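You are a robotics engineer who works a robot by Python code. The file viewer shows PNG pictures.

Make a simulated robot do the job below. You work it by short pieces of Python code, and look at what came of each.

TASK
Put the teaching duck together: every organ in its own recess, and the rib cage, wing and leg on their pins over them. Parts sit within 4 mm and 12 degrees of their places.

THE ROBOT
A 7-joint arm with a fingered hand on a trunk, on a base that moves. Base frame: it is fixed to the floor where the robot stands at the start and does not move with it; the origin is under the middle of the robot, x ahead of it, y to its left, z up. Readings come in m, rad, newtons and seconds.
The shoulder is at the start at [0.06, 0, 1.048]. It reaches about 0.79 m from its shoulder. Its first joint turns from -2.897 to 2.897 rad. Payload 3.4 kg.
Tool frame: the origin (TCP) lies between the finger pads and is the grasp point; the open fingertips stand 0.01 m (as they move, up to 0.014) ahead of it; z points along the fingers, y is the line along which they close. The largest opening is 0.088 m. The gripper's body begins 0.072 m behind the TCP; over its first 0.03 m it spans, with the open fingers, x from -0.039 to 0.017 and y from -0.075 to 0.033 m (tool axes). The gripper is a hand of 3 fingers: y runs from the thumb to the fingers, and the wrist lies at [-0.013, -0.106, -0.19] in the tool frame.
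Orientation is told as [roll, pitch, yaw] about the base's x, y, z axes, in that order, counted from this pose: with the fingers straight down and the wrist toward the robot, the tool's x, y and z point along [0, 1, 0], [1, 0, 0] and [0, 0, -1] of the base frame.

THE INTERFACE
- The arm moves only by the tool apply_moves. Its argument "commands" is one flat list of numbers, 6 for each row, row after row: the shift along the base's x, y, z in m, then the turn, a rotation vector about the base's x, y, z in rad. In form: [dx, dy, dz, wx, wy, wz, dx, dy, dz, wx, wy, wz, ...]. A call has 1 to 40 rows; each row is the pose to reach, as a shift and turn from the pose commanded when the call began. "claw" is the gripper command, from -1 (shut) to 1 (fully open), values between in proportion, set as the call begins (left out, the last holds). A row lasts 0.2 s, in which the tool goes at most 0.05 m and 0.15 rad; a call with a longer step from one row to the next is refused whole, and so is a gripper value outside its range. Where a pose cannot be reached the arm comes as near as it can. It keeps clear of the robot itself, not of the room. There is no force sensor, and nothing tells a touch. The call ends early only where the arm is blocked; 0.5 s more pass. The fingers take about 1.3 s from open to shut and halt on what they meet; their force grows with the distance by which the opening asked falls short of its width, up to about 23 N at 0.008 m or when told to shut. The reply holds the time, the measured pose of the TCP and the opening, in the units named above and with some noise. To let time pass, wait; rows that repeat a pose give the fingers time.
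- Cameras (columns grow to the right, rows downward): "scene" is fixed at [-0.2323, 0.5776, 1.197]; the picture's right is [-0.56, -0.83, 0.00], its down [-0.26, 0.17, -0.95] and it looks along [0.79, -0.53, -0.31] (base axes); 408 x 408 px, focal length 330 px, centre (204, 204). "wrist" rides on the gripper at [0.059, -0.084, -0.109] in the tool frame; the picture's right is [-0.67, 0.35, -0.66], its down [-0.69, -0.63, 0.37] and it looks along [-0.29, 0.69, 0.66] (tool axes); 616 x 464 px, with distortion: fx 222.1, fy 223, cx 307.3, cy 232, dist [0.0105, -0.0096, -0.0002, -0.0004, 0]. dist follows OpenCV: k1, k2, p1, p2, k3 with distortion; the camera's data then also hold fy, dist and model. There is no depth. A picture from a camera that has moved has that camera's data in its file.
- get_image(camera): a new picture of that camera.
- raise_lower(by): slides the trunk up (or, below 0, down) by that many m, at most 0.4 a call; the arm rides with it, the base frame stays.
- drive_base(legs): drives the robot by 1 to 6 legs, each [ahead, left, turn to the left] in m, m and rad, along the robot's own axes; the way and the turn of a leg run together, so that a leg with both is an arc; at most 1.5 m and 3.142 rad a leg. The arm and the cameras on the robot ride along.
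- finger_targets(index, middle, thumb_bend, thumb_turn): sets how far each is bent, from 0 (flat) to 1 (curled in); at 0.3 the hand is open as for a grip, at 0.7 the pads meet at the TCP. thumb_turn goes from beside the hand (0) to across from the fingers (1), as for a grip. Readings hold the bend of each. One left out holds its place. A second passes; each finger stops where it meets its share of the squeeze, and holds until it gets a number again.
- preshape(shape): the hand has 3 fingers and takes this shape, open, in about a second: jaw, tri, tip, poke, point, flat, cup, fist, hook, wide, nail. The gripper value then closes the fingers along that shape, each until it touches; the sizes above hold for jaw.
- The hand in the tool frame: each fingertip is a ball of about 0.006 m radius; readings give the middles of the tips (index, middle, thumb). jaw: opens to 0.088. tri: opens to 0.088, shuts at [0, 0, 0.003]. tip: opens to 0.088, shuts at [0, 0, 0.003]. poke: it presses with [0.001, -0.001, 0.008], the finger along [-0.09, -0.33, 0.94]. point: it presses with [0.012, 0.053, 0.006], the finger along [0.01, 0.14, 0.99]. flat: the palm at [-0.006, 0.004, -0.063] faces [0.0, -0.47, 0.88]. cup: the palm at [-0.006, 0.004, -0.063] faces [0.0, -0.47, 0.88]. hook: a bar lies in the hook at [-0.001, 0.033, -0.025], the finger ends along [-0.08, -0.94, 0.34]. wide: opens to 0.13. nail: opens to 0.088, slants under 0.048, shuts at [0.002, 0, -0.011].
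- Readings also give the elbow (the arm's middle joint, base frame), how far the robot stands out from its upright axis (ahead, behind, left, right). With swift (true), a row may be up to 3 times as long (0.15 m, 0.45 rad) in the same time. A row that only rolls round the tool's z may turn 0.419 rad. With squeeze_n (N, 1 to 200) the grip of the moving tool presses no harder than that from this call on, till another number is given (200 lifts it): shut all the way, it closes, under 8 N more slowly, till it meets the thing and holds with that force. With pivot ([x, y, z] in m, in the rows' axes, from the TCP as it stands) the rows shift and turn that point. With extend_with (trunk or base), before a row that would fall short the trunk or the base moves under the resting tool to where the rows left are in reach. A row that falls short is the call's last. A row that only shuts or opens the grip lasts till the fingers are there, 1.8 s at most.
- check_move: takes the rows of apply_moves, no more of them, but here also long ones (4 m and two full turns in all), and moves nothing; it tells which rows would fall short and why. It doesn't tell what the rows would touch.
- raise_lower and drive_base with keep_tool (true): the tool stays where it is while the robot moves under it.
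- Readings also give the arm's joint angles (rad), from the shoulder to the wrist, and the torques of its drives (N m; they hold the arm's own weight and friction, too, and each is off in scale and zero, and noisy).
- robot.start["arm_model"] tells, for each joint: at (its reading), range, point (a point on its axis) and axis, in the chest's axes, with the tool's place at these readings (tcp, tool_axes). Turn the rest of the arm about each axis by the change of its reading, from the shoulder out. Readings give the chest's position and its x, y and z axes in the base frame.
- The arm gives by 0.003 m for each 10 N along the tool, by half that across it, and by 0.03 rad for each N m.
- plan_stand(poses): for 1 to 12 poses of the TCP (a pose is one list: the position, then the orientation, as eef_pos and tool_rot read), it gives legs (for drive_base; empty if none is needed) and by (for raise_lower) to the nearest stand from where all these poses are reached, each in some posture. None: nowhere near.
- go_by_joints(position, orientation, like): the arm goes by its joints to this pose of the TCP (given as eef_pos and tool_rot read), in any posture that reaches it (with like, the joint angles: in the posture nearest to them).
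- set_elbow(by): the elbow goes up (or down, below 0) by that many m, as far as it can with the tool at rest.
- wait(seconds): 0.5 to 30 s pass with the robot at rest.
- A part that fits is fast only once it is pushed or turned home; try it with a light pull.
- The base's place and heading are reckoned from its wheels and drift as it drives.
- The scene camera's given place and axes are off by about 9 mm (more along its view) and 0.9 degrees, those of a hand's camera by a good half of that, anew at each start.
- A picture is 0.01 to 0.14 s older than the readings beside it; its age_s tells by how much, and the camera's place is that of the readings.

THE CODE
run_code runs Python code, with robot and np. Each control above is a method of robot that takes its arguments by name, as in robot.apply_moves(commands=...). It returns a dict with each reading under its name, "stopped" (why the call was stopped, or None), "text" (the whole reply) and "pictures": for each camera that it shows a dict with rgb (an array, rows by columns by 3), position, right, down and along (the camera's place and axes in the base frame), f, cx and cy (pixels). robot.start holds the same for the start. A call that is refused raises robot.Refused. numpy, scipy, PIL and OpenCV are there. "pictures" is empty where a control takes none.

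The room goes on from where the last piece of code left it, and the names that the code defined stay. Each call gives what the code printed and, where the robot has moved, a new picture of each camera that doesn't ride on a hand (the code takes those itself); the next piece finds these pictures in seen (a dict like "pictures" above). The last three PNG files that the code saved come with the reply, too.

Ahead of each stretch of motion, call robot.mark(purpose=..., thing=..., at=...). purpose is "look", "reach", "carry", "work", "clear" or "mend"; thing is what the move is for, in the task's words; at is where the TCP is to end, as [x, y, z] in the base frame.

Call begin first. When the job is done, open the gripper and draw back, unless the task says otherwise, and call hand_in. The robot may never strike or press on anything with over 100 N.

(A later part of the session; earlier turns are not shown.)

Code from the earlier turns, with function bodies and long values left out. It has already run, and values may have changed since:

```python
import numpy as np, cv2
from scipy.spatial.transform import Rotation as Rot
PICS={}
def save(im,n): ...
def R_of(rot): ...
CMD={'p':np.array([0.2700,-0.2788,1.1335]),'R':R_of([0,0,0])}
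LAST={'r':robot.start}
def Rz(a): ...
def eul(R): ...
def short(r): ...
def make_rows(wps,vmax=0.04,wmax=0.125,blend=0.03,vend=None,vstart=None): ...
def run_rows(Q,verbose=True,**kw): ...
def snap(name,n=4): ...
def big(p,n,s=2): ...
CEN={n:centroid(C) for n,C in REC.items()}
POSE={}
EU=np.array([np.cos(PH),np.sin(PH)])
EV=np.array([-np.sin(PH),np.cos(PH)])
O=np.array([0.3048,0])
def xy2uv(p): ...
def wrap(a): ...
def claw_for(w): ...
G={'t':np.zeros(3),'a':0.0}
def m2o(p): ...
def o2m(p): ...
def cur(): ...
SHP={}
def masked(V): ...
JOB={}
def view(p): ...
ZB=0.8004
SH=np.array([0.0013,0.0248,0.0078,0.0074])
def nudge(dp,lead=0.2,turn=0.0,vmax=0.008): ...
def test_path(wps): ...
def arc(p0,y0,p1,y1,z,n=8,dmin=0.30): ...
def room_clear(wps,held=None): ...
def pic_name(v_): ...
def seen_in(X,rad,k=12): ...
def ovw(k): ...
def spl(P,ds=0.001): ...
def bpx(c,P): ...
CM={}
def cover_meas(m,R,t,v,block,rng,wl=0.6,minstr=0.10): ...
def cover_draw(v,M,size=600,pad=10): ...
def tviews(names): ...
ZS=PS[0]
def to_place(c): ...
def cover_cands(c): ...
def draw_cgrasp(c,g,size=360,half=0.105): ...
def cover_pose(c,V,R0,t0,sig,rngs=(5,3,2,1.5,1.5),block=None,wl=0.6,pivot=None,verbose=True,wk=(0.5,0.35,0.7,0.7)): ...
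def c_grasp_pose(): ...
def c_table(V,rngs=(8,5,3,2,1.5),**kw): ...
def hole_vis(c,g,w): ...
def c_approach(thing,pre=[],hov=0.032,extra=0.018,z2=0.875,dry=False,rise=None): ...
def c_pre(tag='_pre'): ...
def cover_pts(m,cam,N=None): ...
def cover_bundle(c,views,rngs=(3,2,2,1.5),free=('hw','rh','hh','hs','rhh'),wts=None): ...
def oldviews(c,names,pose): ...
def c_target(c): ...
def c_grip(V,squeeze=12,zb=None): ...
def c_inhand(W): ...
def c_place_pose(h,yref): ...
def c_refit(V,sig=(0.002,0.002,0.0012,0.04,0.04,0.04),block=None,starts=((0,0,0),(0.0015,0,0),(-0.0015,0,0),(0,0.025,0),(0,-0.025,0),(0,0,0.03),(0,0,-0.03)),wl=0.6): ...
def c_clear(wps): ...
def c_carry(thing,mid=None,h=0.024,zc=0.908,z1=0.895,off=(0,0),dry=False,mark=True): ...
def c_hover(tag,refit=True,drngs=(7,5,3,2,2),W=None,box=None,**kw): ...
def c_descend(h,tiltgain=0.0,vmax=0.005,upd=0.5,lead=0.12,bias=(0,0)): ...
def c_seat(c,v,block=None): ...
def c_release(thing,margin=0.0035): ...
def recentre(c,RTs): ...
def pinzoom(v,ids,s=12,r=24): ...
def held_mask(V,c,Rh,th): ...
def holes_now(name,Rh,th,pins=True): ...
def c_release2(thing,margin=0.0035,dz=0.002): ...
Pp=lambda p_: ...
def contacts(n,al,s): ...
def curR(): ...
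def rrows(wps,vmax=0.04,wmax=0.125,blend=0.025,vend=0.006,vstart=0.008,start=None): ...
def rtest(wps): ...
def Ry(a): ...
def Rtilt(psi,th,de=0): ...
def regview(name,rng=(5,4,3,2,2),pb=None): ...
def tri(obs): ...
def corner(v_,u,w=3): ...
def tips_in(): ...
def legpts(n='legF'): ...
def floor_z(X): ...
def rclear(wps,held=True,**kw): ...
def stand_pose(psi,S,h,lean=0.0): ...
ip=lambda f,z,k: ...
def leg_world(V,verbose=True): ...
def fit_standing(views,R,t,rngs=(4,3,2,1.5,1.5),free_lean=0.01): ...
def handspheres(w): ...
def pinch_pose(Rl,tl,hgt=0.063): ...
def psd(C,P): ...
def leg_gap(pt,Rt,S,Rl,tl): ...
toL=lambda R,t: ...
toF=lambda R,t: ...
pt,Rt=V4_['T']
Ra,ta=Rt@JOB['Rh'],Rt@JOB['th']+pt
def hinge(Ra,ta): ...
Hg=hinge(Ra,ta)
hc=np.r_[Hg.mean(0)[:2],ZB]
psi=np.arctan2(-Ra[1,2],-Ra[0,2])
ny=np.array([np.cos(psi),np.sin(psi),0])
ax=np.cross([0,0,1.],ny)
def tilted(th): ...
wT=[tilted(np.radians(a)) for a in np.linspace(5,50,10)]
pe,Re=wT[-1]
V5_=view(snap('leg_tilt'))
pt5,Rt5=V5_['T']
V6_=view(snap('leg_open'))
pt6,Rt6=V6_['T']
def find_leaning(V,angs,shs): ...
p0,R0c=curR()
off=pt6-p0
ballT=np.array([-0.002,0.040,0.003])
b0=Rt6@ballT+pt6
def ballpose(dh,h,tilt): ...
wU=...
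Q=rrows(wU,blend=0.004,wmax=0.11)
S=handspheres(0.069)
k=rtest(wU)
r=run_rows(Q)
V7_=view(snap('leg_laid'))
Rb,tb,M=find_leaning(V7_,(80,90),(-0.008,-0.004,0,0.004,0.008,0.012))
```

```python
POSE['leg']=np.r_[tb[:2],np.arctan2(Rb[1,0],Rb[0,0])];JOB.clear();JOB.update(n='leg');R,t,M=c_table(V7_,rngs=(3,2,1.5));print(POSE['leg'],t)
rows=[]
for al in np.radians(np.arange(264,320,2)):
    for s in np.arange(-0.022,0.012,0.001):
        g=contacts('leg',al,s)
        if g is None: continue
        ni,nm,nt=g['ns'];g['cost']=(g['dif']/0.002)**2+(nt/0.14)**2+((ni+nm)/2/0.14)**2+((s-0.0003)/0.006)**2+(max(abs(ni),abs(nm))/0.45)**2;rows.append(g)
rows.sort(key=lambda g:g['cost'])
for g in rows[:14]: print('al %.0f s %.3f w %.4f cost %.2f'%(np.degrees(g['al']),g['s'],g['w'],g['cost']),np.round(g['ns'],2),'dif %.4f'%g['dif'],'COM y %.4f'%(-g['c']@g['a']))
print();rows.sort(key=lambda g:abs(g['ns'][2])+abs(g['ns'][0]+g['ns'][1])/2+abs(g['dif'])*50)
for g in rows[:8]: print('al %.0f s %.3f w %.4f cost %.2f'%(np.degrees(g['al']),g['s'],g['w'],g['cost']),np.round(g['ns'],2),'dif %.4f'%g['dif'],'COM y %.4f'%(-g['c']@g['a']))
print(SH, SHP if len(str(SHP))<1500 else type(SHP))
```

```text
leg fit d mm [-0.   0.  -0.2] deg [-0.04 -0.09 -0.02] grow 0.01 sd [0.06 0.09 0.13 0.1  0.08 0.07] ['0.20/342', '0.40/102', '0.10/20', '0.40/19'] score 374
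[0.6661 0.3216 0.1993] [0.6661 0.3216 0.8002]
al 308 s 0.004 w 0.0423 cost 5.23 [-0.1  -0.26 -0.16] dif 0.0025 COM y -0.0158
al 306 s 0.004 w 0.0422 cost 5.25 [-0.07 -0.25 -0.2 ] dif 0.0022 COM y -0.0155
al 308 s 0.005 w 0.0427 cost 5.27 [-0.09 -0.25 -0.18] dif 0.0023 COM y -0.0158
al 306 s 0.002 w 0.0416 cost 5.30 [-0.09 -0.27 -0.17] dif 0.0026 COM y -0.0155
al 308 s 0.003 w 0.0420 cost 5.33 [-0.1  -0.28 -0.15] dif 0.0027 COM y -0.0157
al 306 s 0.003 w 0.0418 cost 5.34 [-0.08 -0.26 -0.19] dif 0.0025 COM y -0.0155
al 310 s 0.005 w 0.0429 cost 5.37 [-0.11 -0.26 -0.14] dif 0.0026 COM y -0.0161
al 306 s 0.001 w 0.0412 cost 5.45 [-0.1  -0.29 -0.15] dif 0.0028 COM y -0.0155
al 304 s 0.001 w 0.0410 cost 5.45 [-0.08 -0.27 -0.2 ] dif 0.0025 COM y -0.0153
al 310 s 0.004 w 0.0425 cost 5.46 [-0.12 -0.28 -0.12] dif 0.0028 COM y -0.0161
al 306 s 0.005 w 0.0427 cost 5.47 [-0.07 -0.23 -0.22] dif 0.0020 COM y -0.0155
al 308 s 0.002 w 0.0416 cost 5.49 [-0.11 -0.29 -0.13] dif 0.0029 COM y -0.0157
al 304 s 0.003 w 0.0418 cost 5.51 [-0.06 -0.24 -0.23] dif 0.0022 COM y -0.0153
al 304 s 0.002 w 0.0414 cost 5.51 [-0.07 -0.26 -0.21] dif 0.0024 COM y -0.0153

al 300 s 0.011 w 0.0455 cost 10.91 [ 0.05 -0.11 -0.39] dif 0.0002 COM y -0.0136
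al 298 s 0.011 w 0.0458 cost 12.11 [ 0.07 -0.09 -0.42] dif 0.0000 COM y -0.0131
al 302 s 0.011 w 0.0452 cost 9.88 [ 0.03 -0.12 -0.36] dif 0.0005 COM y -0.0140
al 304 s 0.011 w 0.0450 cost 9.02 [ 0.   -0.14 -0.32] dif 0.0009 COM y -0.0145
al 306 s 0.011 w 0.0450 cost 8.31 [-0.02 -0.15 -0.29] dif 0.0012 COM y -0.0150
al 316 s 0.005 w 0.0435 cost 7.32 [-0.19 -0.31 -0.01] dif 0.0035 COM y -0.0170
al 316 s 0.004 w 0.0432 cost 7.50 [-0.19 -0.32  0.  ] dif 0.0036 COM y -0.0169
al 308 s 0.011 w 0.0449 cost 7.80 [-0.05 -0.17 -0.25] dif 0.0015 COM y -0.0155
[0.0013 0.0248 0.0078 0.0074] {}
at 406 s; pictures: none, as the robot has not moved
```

```python
g=contacts('leg',np.radians(306),0.002);JOB.update(g=g,y1=wrap(g['al']+POSE['leg'][2]),y2=wrap(g['al']),zb=t[2]);p,yw=c_grasp_pose();p[2]=t[2]+0.0094;JOB['y1']=yw
p0,R0c=curR();off=V7_['T'][0]-p0;print(p,yw,p0,off)
wG=[(np.r_[(p0+0.75*(p-p0))[:2],p0[2]+0.001],R_of([0,0,eul(R0c)[2]+0.8*(yw-eul(R0c)[2])])),(p-0.6*off,R_of([0,0,yw]))]
Rl,tl=toF(R,t);Qf=rrows(wG,blend=0.004,vmax=0.004,wmax=0.03);print([round(leg_gap(o2m(q[:3]),Rz(-G['a'])@R_of(q[3:]),handspheres(0.069),Rl,tl).min()*1000) for q in Qf])
pp=np.r_[CEN['leg']+g['c']+0.001*g['a'],ZS+0.0094];y2=JOB['y2']
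md=arc(p,yw,pp,y2,0.906);wc=[(np.r_[p[:2],0.893],[0,0,yw])]+md+[(np.r_[pp[:2],0.91],[0,0,y2]),(pp,[0,0,y2])]
k=rtest(wG+[(p_,R_of(e_)) for p_,e_ in wc]);print(k);assert k.startswith('every')
robot.mark(purpose='reach',thing='leg',at=m2o(p).tolist())
r=run_rows(rrows(wG,blend=0.004,vmax=0.02,wmax=0.12,vend=0.003));CMD['yaw']=eul(CMD['R'])[2]
V=view(snap('leg_down'));R,t,M=c_table(V,rngs=(4,3,2,1.5));pt,Rt=V['T'];JOB['Rh'],JOB['th']=Rt.T@R,Rt.T@(t-pt);tips_in();print(JOB['th']);save(cover_draw(V,M,900),'c.png')
```

```text
[0.6797 0.3119 0.8096] -0.7432043621078765 [0.6725 0.3012 0.8133] [-0.0004 -0.0012 -0.0001]
[2, 3, 3, 4, 5, 5, 6, 7, 7, 8, 8, 9, 9, 10, 10, 10, 11, 11, 11, 12]
every row is in reach
fingertips at the last pose, as now bent (base frame): [[0.503, -0.273, 0.86], [0.491, -0.281, 0.86], [0.451, -0.21, 0.86]]
6 rows t=408.1 pos=[0.6853, 0.3063, 0.8112] rot=[-0.001, -0.002, -0.761] w=0.0688 stopped=None q=[-0.639, 0.81, -0.112, 1.901, -1.077, 0.649, 2.398] err [-2.213  -1.4801  0.6017]
leg fit d mm [-0.87  0.96  0.64] deg [-0.02  0.06 -0.01] grow 0.13 sd [0.06 0.11 0.1  0.1  0.09 0.09] ['0.20/339', '0.50/119', '0.10/20', '0.15/20'] score 358
tips in the leg frame mm [[38.5, -42.7, 6.2], [27.4, -51.1, 6.5], [-14.1, 18.9, 6.5]] gaps [13.5 16.  12.5]
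[-0.0015 -0.0176  0.0092]
at 408 s; pictures: scene, c.png
```

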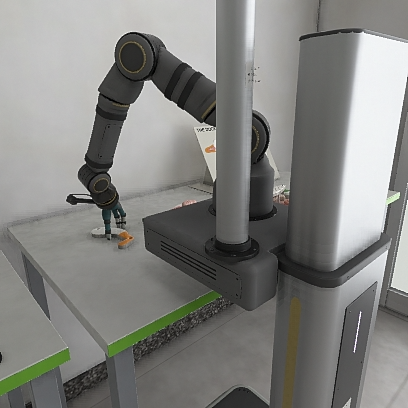

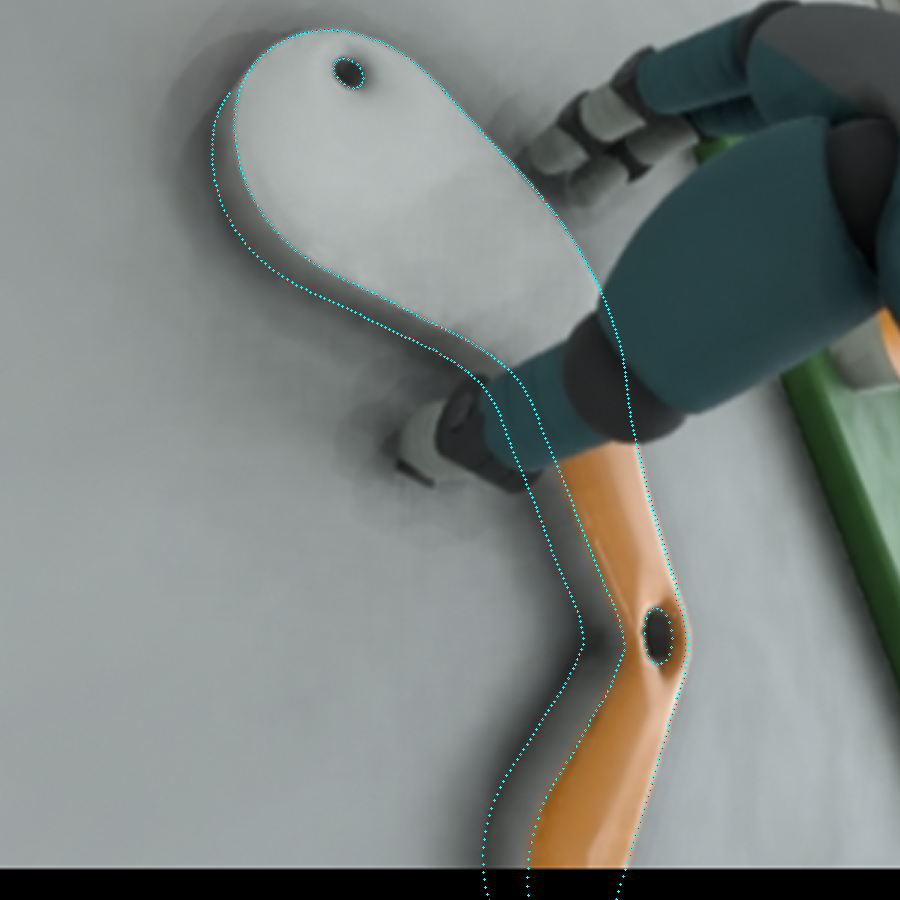

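```python
r=robot.apply_moves(commands=[0.]*6,claw=-1,squeeze_n=12);LAST['r']=r;print(short(r),r['fingertips'])
Vg=view(snap('leg_grip2'));JOB['Rh'],JOB['th'],M=c_refit(Vg);tips_in()
p,yw=c_place_pose(0.0,JOB['y2']);robot.mark(purpose='carry',thing='leg',at=m2o(p).tolist())
r=nudge([0,0,0.02],lead=0.3,vmax=0.01)
Vl=view(snap('leg_lift2'));JOB['Rh'],JOB['th'],M=c_refit(Vl);tips_in();print(r['fingertips'],r['width'],'tilt',np.degrees(JOB['Rh'][:2,2]).round(1))
save(cover_draw(Vl,M,900),'b.png')
```

```text
t=410.1 pos=[0.6858, 0.3065, 0.811] rot=[0.0, -0.002, -0.761] w=0.0357 stopped=None q=[-0.641, 0.812, -0.112, 1.899, -1.077, 0.649, 2.402] [[0.0049, 0.0225, 0.0031], [-0.0092, 0.0214, 0.0028], [0.0, -0.0269, 0.0023]]
leg fit d mm [-0.01  0.01  0.01] deg [ 0.01 -0.01  0.01] grow 0.11 sd [0.08 0.11 0.16 0.22 0.14 0.12] ['0.20/309', '0.30/130', '0.10/20', '0.20/20'] score 352
change in the hand (tool axes) mm [ 0.  -1.4 -0.6] deg [-0.  -0.3 -0.3]
tips in the leg frame mm [[29.3, -29.9, 5.7], [17.2, -37.2, 5.9], [-3.5, 7.3, 6.3]] gaps [-2.1 -0.6 -3.2]
3 rows t=411.3 pos=[0.6859, 0.306, 0.8308] rot=[0.0, -0.002, -0.761] w=0.0345 stopped=None q=[-0.632, 0.745, -0.101, 1.925, -1.051, 0.675, 2.353] err [-1.613  -1.7801  0.2017]
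leg fit d mm [-0. -0. -0.] deg [ 0.03 -0.    0.01] grow 0.11 sd [0.08 0.11 0.18 0.23 0.16 0.12] ['0.20/304', '0.20/153', '0.20/20', '0.20/20'] score 368
change in the hand (tool axes) mm [-0.  -0.4  0.2] deg [ 0.3  0.6 -0.8]
tips in the leg frame mm [[30.2, -29.9, 6.3], [17.0, -37.7, 6.5], [-2.8, 7.0, 5.9]] gaps [-1.7 -0.3 -3.9]
[[0.0061, 0.0226, 0.0029], [-0.0092, 0.0214, 0.0028], [0.0002, -0.0266, 0.0029]] 0.0345 tilt [-0.4  0.5]
at 411 s; pictures: scene, b.png
```

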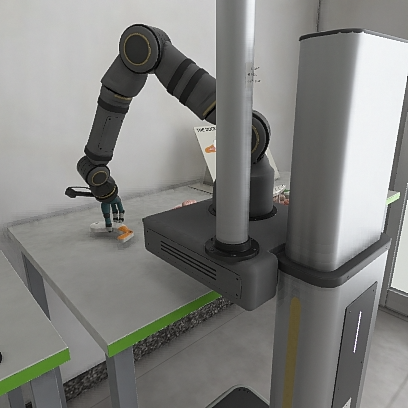

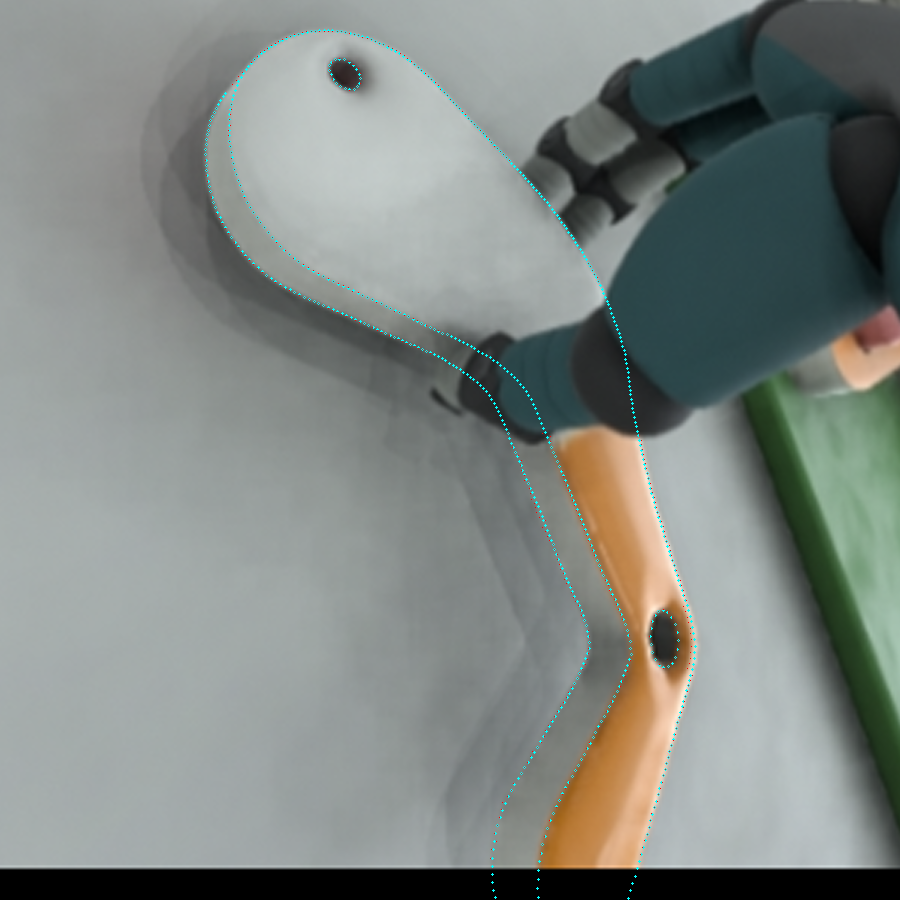

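```python
r=nudge([0,0,0.06],lead=0.3,vmax=0.02)
Vl=view(snap('leg_lift3'));JOB['Rh'],JOB['th'],M=c_refit(Vl);tips_in();print(r['fingertips'],r['width'],r['bend'],'tilt',np.degrees(JOB['Rh'][:2,2]).round(1))
a_=PICS['leg_lift2']['rgb'][170:464,190:400];b_=PICS['leg_lift3']['rgb'][170:464,190:400];c_=np.dstack([a_[...,1],b_[...,1],b_[...,1]])
save(cv2.resize(np.hstack([b_,c_]),None,fx=3.5,fy=3.5,interpolation=cv2.INTER_CUBIC),'b.png')
```

```text
5 rows t=412.7 pos=[0.6856, 0.3061, 0.8906] rot=[0.0, -0.002, -0.761] w=0.0346 stopped=None q=[-0.599, 0.562, -0.068, 1.967, -0.96, 0.768, 2.19] err [-1.913  -1.6801  0.0017]
leg fit d mm [-0.  0.  0.] deg [-0.01  0.   -0.01] grow 0.16 sd [0.11 0.15 0.2  0.25 0.2  0.16] ['0.20/299', '0.40/107', '0.20/20', '0.10/20'] score 294
change in the hand (tool axes) mm [ 1.1 -0.2  0.1] deg [-0.3  0.4  1.9]
tips in the leg frame mm [[28.9, -30.1, 6.4], [17.5, -35.9, 6.1], [-3.2, 8.1, 7.1]] gaps [-2.2 -1.8 -2.9]
[[0.0046, 0.022, 0.0026], [-0.008, 0.0198, 0.003], [0.0019, -0.0278, 0.0018]] 0.0346 [0.55, 0.57, 0.53, 1.0] tilt [-0.8  0.1]
at 413 s; pictures: scene, b.png
```

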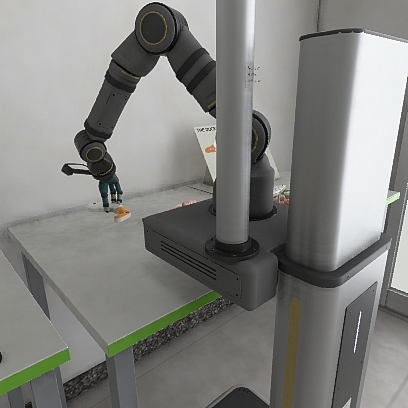

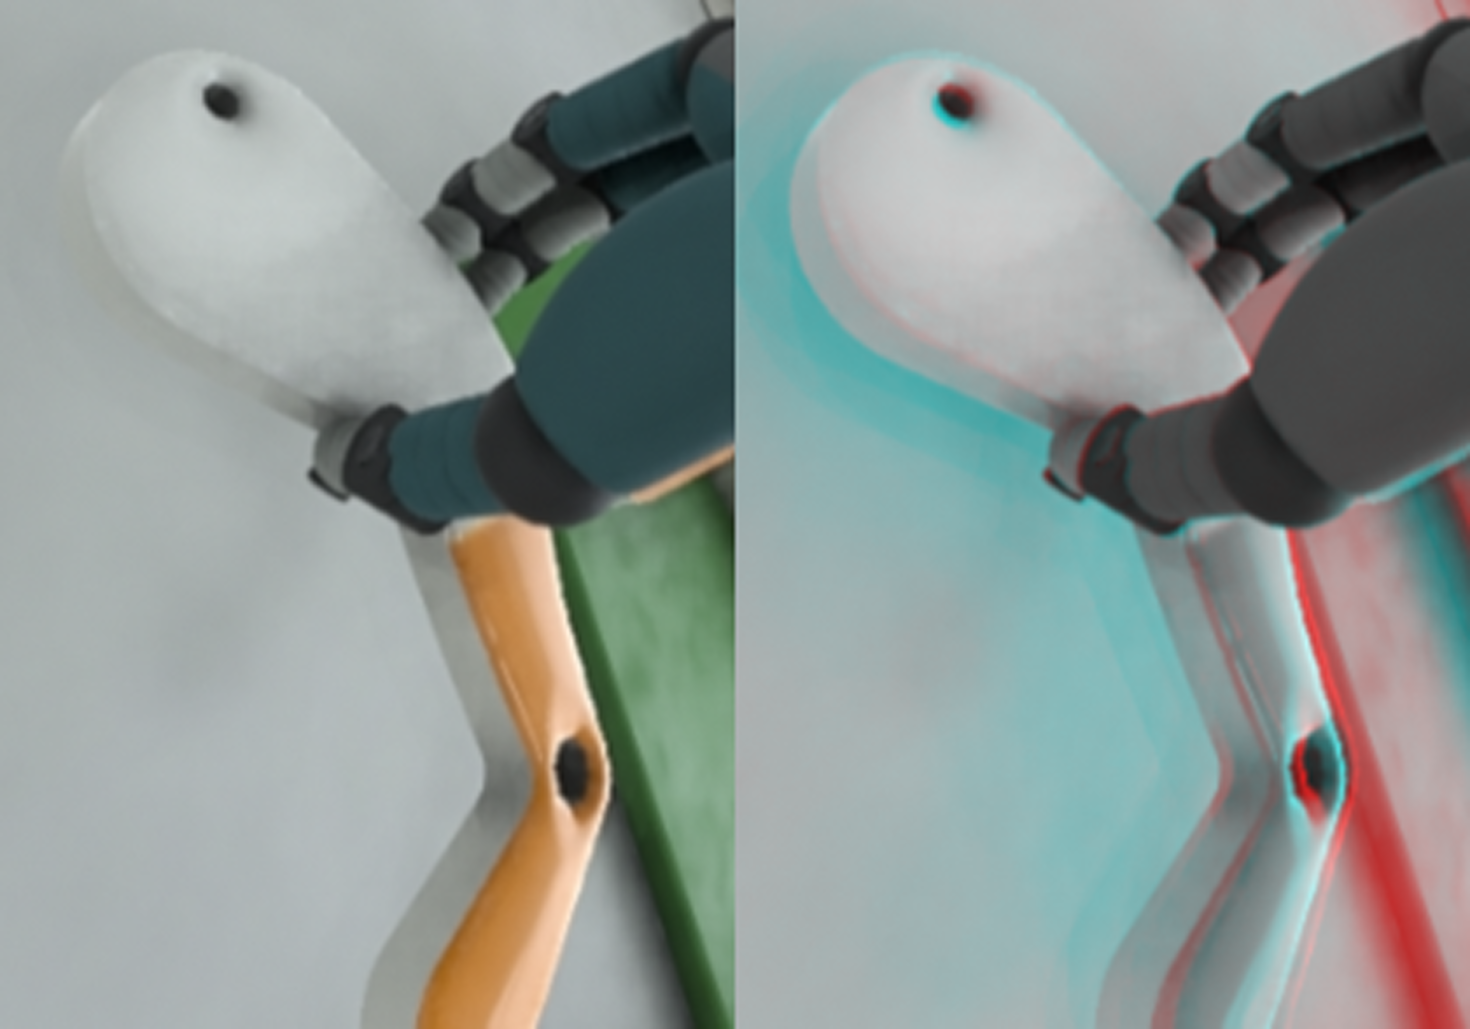

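```python
r=robot.wait(seconds=1.5);LAST['r']=r
Vl=view(snap('leg_lift4'));JOB['Rh'],JOB['th'],M=c_refit(Vl);tips_in();print(r['fingertips'],r['width'],r['bend'],'tilt',np.degrees(JOB['Rh'][:2,2]).round(1))
a_=PICS['leg_lift3']['rgb'][170:464,190:400];b_=PICS['leg_lift4']['rgb'][170:464,190:400];c_=np.dstack([a_[...,1],b_[...,1],b_[...,1]])
save(cv2.resize(np.hstack([b_,c_]),None,fx=3.5,fy=3.5,interpolation=cv2.INTER_CUBIC),'b.png')
```

```text
leg fit d mm [-0.    0.    0.01] deg [ 0.01 -0.01  0.01] grow 0.16 sd [0.11 0.16 0.21 0.25 0.21 0.16] ['0.20/297', '0.40/109', '0.15/20', '0.10/20'] score 293
change in the hand (tool axes) mm [-0.6 -0.  -0. ] deg [-0.1 -0.  -0.8]
tips in the leg frame mm [[29.0, -30.2, 6.2], [17.5, -35.8, 6.0], [-5.0, 7.5, 5.6]] gaps [-2.  -1.8 -2. ]
[[0.0046, 0.022, 0.0026], [-0.008, 0.0198, 0.003], [-0.0007, -0.0285, 0.0033]] 0.0343 [0.55, 0.57, 0.53, 1.0] tilt [-0.8  0. ]
at 414 s; pictures: scene, b.png
```

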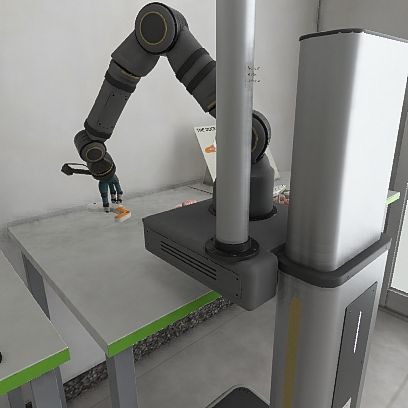

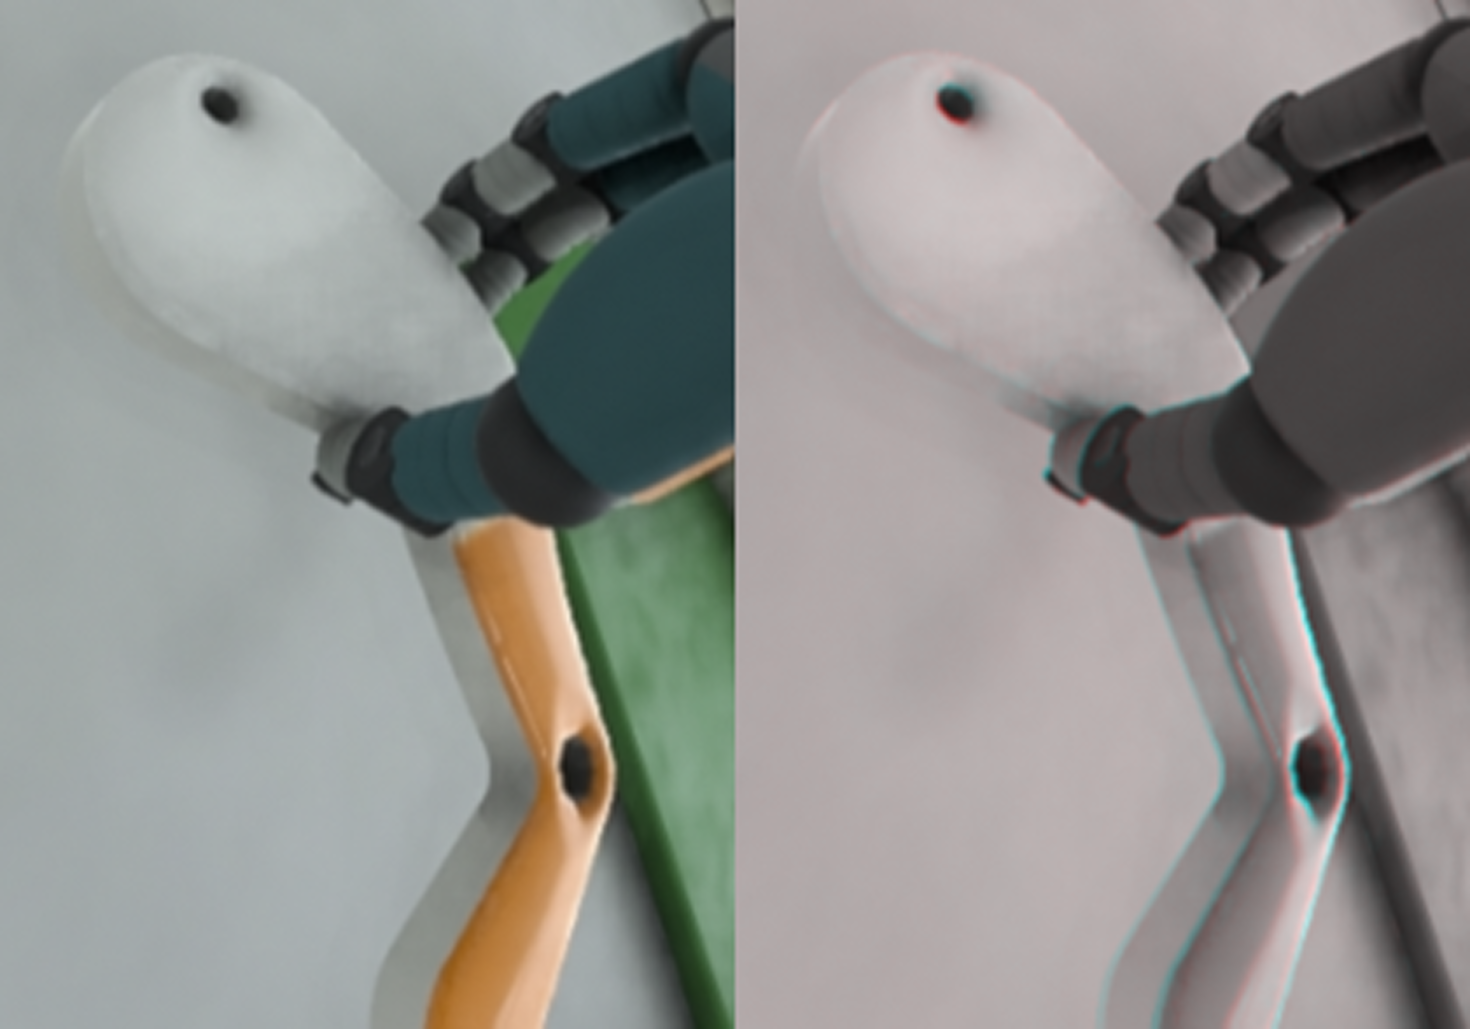

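```python
p0,e0=cur();pH,yw=c_place_pose(0.030,JOB['y2']);JOB['y2']=yw
md=arc(p0,e0[2],pH,yw,0.908);wps=md+[(np.r_[pH[:2]+0.04*(p0[:2]-pH[:2]),0.908],[0,0,yw]),(pH,[0,0,yw])]
if md: wps=[(np.r_[p0[:2]+0.3*(md[0][0][:2]-p0[:2]),0.903],[0,0,e0[2]])]+wps
Q=make_rows([(m2o(p_),[e[0],e[1],e[2]+G['a']]) for p_,e in wps],blend=0.025,vmax=0.035);cu=xy2uv(o2m(LAST['r']['chest position']));o=[]
for q in Q:
    Rt=Rz(-G['a'])@R_of(q[3:]);Y=(legpts('leg')@JOB['Rh'].T+JOB['th'])@Rt.T+o2m(q[:3]);u=(Y[:,:2]-O)@EU-cu[0];v_=(Y[:,:2]-O)@EV-cu[1]
    o.append((xy2uv(o2m(q[:3])).round(3).tolist(),round(Y[:,2].min(),3),round(np.hypot(np.maximum(u-0.18,0),np.maximum(np.maximum(-0.10-v_,v_-0.18),0)).min()*1000)))
print(*o,sep='\n')
_F=CM.pop('legF');print(c_clear(wps),room_clear(wps,'leg'));CM['legF']=_F
print(test_path(wps+[(pH-[0,0,0.03],[0,0,yw])]))
```

```text
([0.417, 0.245], np.float64(0.887), 176)
([0.42, 0.218], np.float64(0.895), 180)
([0.424, 0.184], np.float64(0.898), 184)
([0.423, 0.15], np.float64(0.898), 183)
([0.421, 0.116], np.float64(0.898), 182)
([0.415, 0.082], np.float64(0.898), 177)
([0.409, 0.049], np.float64(0.898), 170)
([0.398, 0.016], np.float64(0.898), 160)
([0.386, -0.016], np.float64(0.898), 150)
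([0.372, -0.047], np.float64(0.898), 142)
([0.355, -0.077], np.float64(0.898), 139)
([0.336, -0.106], np.float64(0.898), 141)
([0.316, -0.133], np.float64(0.898), 147)
([0.293, -0.159], np.float64(0.898), 158)
([0.268, -0.183], np.float64(0.898), 172)
([0.243, -0.205], np.float64(0.898), 189)
([0.215, -0.225], np.float64(0.898), 207)
([0.184, -0.239], np.float64(0.898), 220)
([0.155, -0.245], np.float64(0.897), 225)
([0.144, -0.258], np.float64(0.888), 238)
([0.139, -0.266], np.float64(0.882), 245)
{'pins': 12.0, 'rib': 18.4, 'wing': 14.7, 'organs': 29.9} {'chart': 174, 'by': 0, 'wall': 191, 'console': 191}
every row is in reach
fingertips at the last pose, as now bent (base frame): [[0.493, -0.261, 0.86], [0.481, -0.267, 0.86], [0.461, -0.223, 0.86]]
at 414 s; pictures: scene
```

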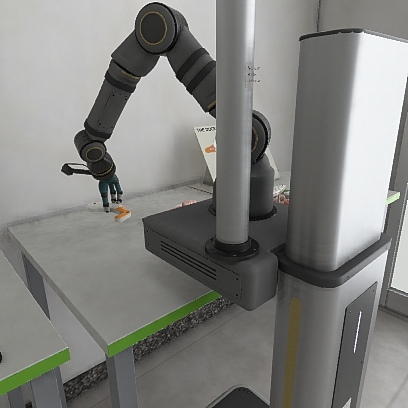

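```python
r=run_rows(make_rows([(m2o(p_),[e[0],e[1],e[2]+G['a']]) for p_,e in wps],blend=0.025,vmax=0.035,vend=0.004));print(r['fingertips'],r['elbow'])
assert r['width']>0.025
v=c_hover('_hover2',drngs=(7,5,3,2,2),starts=((0,0,0),(0,0,0.03),(0,0,-0.03),(0,0.025,0),(0,-0.025,0)));tips_in()
big(masked(JOB['V']),'a.png');save(pinzoom(v,[5,2,1]),'c.png')
```

```text
21 rows t=419.7 pos=[0.4767, -0.2452, 0.8929] rot=[0.0, -0.003, -0.962] w=0.0341 stopped=None q=[1.977, 0.517, 0.642, 2.197, -2.601, 0.11, 2.173] err [-1.0903 -0.2203  0.1791]
[[0.0046, 0.022, 0.0026], [-0.008, 0.0198, 0.003], [-0.0007, -0.0285, 0.0033]] [0.282, -0.014, 1.3238]
leg fit d mm [ 0.   -0.01 -0.01] deg [0.03 0.   0.01] grow 0.18 sd [0.08 0.12 0.18 0.24 0.16 0.13] ['0.20/308', '0.30/155', '0.20/20', '0.10/20'] score 379
change in the hand (tool axes) mm [-0.1  0.1  0.2] deg [ 0.2 -0.9 -0.9]
duck fit: d mm [-0.89 -0.47  0.22] mrad [0.5 0.1 0.4] bias -0.00 0.05 med 0.12 mm 0 25 pin pts 64 sd [0.14 0.15 0.18 1.36 1.34 1.1 ]
holes - pins mm [[-0.53, -2.26], [-1.24, -0.72]] underside over the shoulders mm [31.1 30.9] turn deg 0.73 tilt [ 0.1 -0.1]
tips in the leg frame mm [[28.4, -30.5, 6.7], [16.9, -36.0, 6.3], [-5.0, 7.7, 5.8]] gaps [-2.  -1.9 -1.9]
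at 420 s; pictures: scene, b.png, a.png, c.png
```

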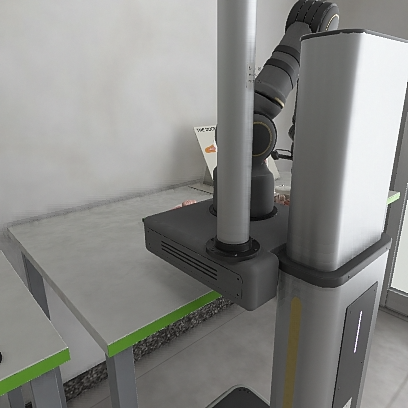

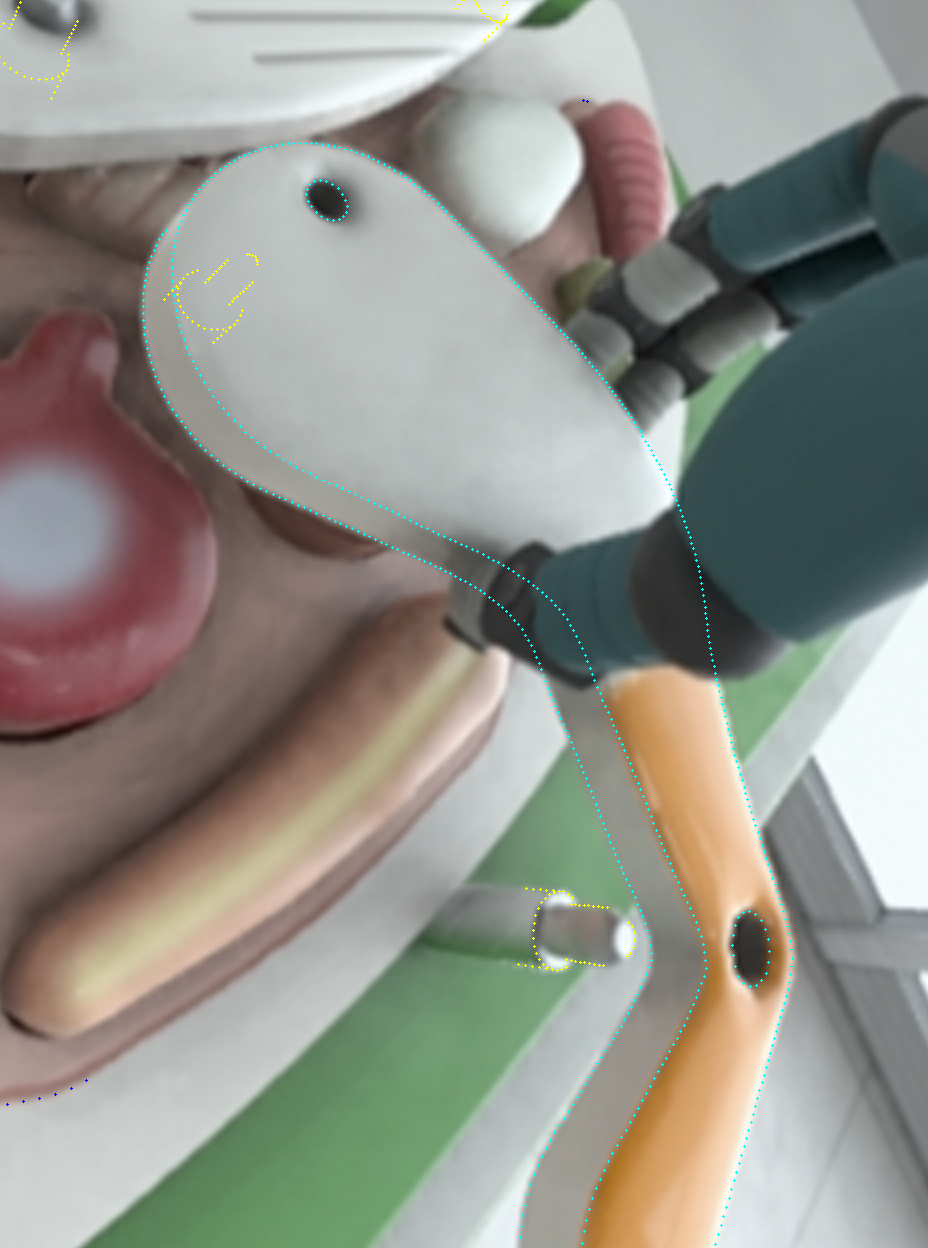

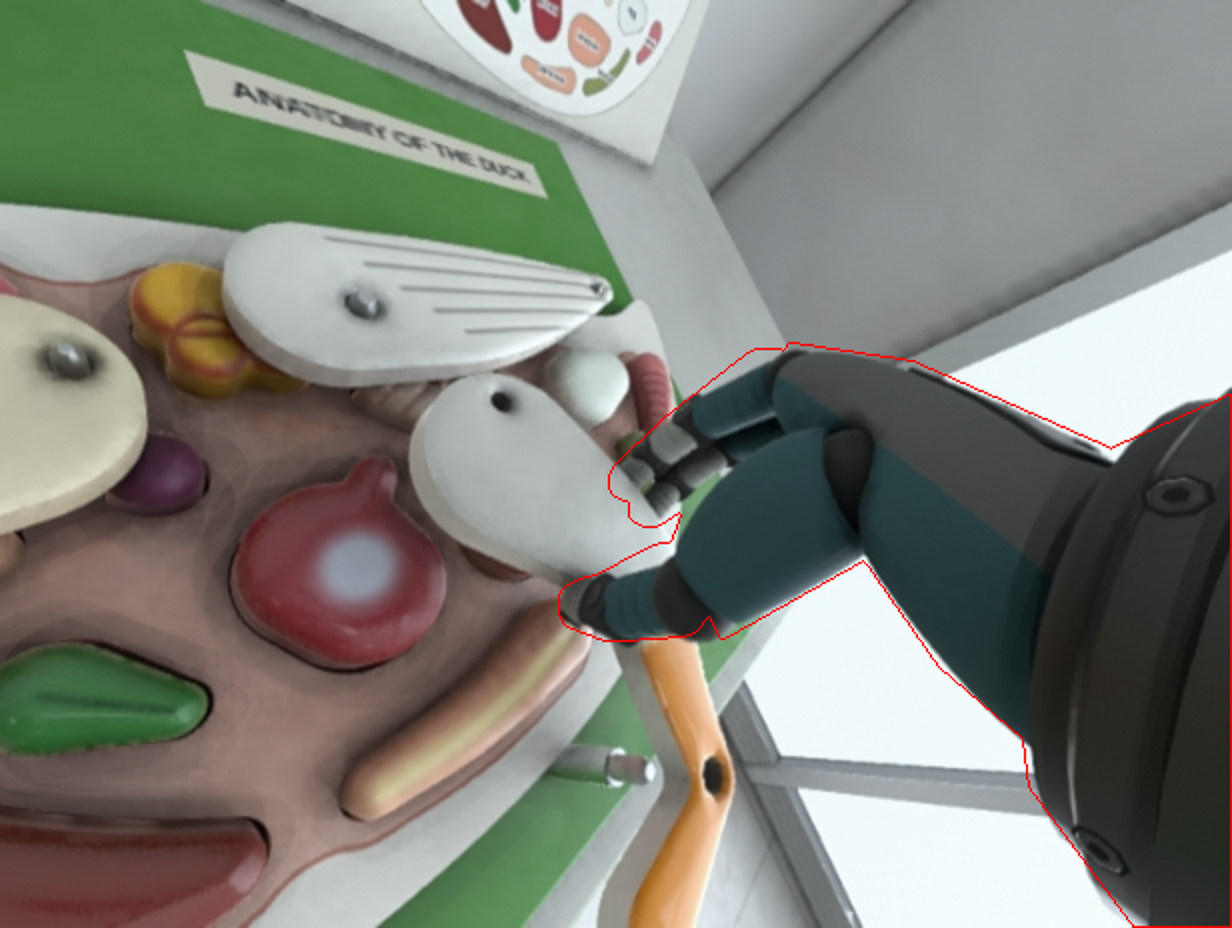

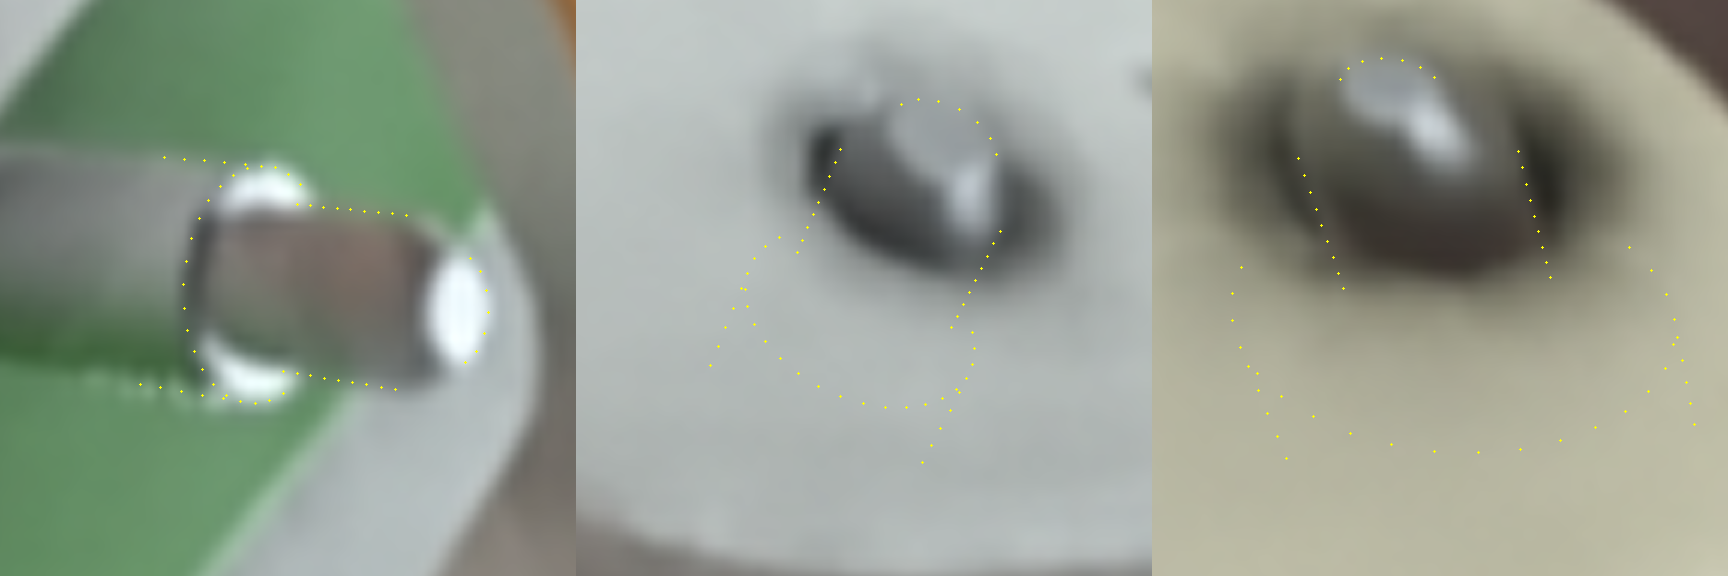

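```python
r=c_descend(0.0190,upd=0.7,lead=0.3)
v=c_hover('_low',drngs=(4,3,2,2),starts=((0,0,0),(0,0.02,0),(0,-0.02,0)));tips_in()
```

```text
G [0.0029 0.0076 0.0008] -0.0178
shift mm [  0.69   1.29 -11.9 ] turn deg [-0.   -0.   -0.73]
4 rows t=421.1 pos=[0.4783, -0.2457, 0.881] rot=[0.002, -0.003, -0.97] w=0.0341 stopped=None q=[2.026, 0.588, 0.702, 2.197, -2.489, 0.176, 2.026] err [-0.1989 -1.9987  0.175 ]
[[0.0046, 0.022, 0.0026], [-0.008, 0.0198, 0.003], [-0.0007, -0.0285, 0.0033]]
leg fit d mm [ 0.   -0.01 -0.01] deg [0.03 0.01 0.  ] grow 0.24 sd [0.08 0.11 0.18 0.24 0.16 0.12] ['0.30/293', '0.40/153', '0.20/20', '0.10/20'] score 359
change in the hand (tool axes) mm [ 0.1 -0.   0. ] deg [0.2 0.  0. ]
duck fit: d mm [-0.77  0.24  0.22] mrad [ 0.8  0.4 -1.5] bias 0.00 0.04 med 0.12 mm 0 24 pin pts 41 sd [0.15 0.16 0.19 1.35 1.32 1.34]
holes - pins mm [[0.62, 0.36], [0.23, 0.59]] underside over the shoulders mm [18.3 18.3] turn deg 0.14 tilt [ 0.1 -0.3]
tips in the leg frame mm [[28.4, -30.5, 6.9], [16.8, -36.0, 6.4], [-5.1, 7.7, 5.8]] gaps [-2.  -1.9 -1.9]
at 421 s; pictures: scene, b.png
```

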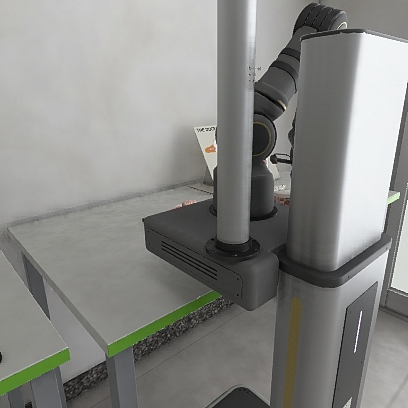

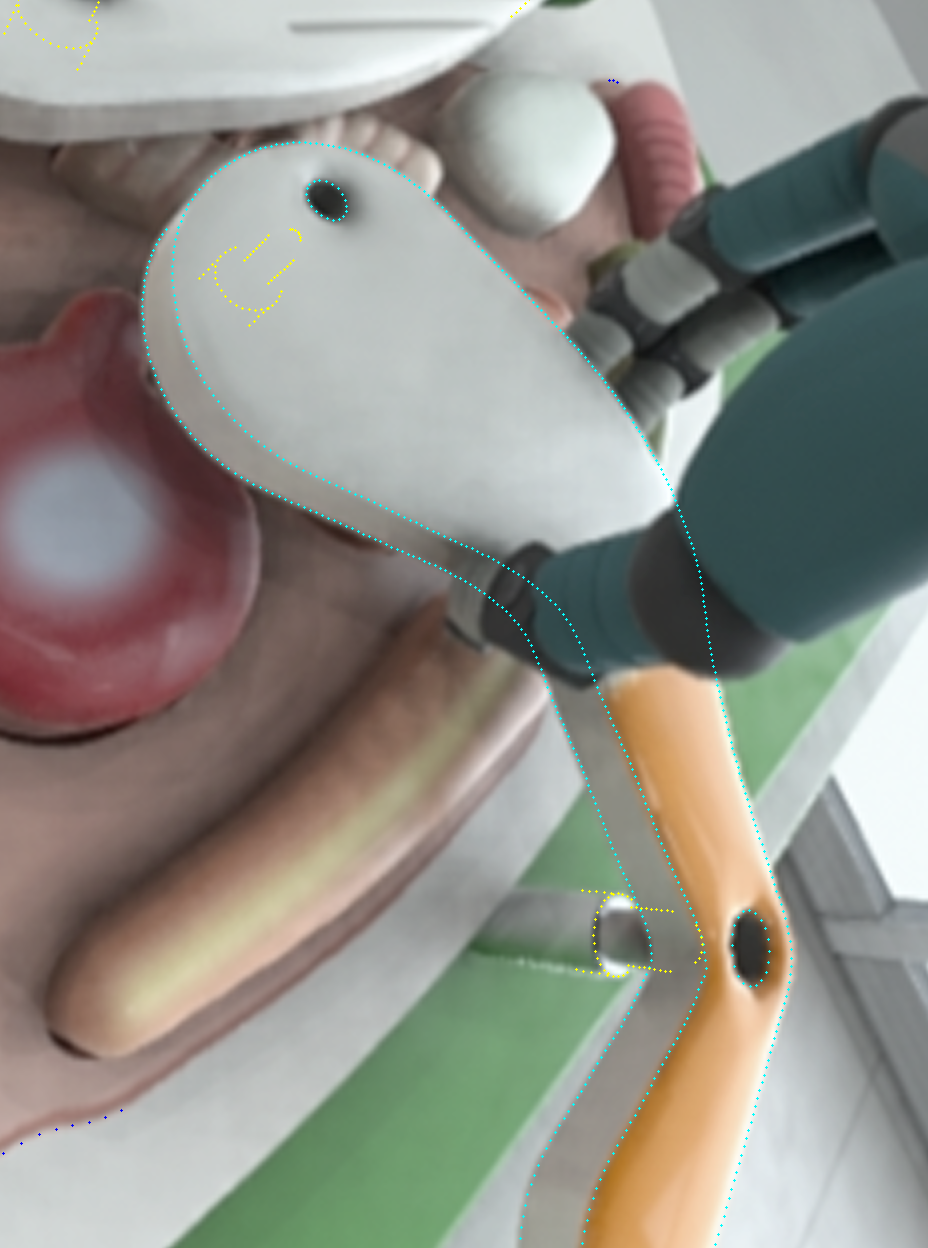

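```python
r=c_descend(0.012,upd=0.3,lead=0.05,vmax=0.0035)
v=c_hover('_in',drngs=(4,3,2,2),starts=((0,0,0),(0,0,0.03),(0,0,-0.03),(0,0.02,0),(0,-0.02,0)));tips_in()
```

```text
G [0.003  0.0073 0.0008] -0.0174
shift mm [-0.46 -0.51 -6.29] turn deg [-0.   -0.   -0.14]
3 rows t=421.9 pos=[0.4765, -0.2439, 0.8754] rot=[0.002, -0.003, -0.97] w=0.0341 stopped=None q=[2.04, 0.613, 0.709, 2.196, -2.505, 0.192, 2.021] err [-1.5288  0.3047  0.8616]
[[0.0046, 0.022, 0.0026], [-0.008, 0.0198, 0.003], [-0.0007, -0.0285, 0.0033]]
leg fit d mm [ 0.   -0.01 -0.02] deg [ 0.02  0.01 -0.  ] grow 0.22 sd [0.08 0.11 0.17 0.24 0.15 0.12] ['0.20/302', '0.40/152', '0.20/20', '0.10/20'] score 369
change in the hand (tool axes) mm [ 0.2 -0.  -0.1] deg [ 0.1 -0.5  0.4]
duck fit: d mm [ 0.11 -0.72  0.97] mrad [ 0.5 -0.1  0.6] bias 0.00 0.05 med 0.13 mm 0 19 pin pts 34 sd [0.19 0.18 0.22 1.4  1.37 1.63]
holes - pins mm [[-0.49, 0.42], [-0.69, -0.12]] underside over the shoulders mm [14.2 13. ] turn deg -0.21 tilt [ 0.5 -0.1]
tips in the leg frame mm [[28.4, -30.5, 6.9], [16.8, -36.1, 6.3], [-5.3, 7.4, 5.7]] gaps [-2.  -1.8 -1.8]
at 422 s; pictures: scene, b.png
```

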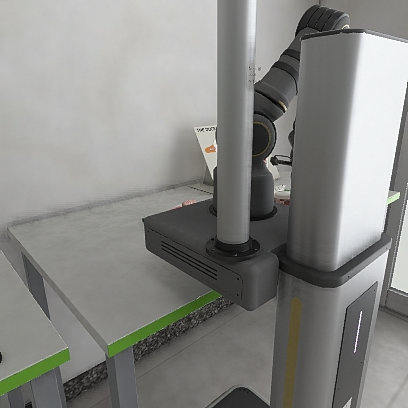

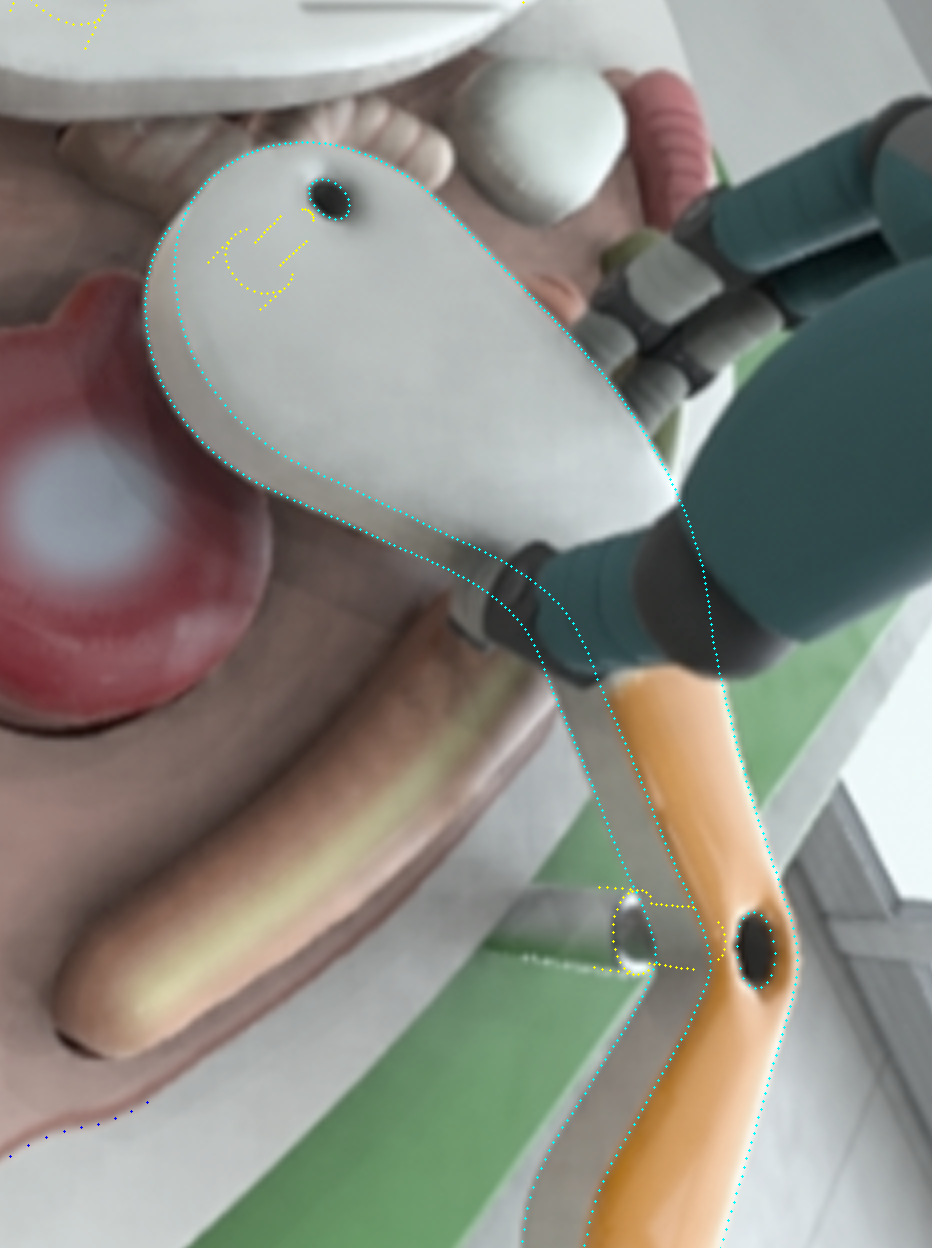

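```python
r=nudge([0.0006,-0.0001,-0.0055],lead=0.05,turn=0.002,vmax=0.003)
v=c_hover('_in2',drngs=(4,3,2,2),starts=((0,0,0),(0,0,0.03),(0,0,-0.03),(0,0.02,0),(0,-0.02,0)));tips_in()
```

```text
2 rows t=422.7 pos=[0.4775, -0.2461, 0.8693] rot=[0.002, -0.003, -0.97] w=0.0341 stopped=None q=[2.04, 0.641, 0.71, 2.187, -2.515, 0.209, 2.018] err [-1.1269 -1.7849  0.2616]
leg fit d mm [ 0.   -0.01 -0.01] deg [ 0.    0.01 -0.  ] grow 0.19 sd [0.08 0.11 0.17 0.24 0.16 0.12] ['0.20/308', '0.40/154', '0.20/19', '0.20/20'] score 370
change in the hand (tool axes) mm [ 0.2 -0.1  0. ] deg [-0.2  0.2  0.2]
duck fit: d mm [0.16 0.58 0.71] mrad [ 0.8  0.  -0.8] bias 0.00 0.08 med 0.17 mm 0 18 pin pts 21 sd [0.31 0.29 0.3  1.45 1.43 3.43]
holes - pins mm [[0.19, 0.45], [0.1, -0.61]] underside over the shoulders mm [7.6 6.8] turn deg -0.44 tilt [ 0.3 -0. ]
tips in the leg frame mm [[28.4, -30.6, 6.8], [16.9, -36.2, 6.3], [-5.4, 7.2, 5.7]] gaps [-1.9 -1.7 -1.9]
at 423 s; pictures: scene, b.png
```

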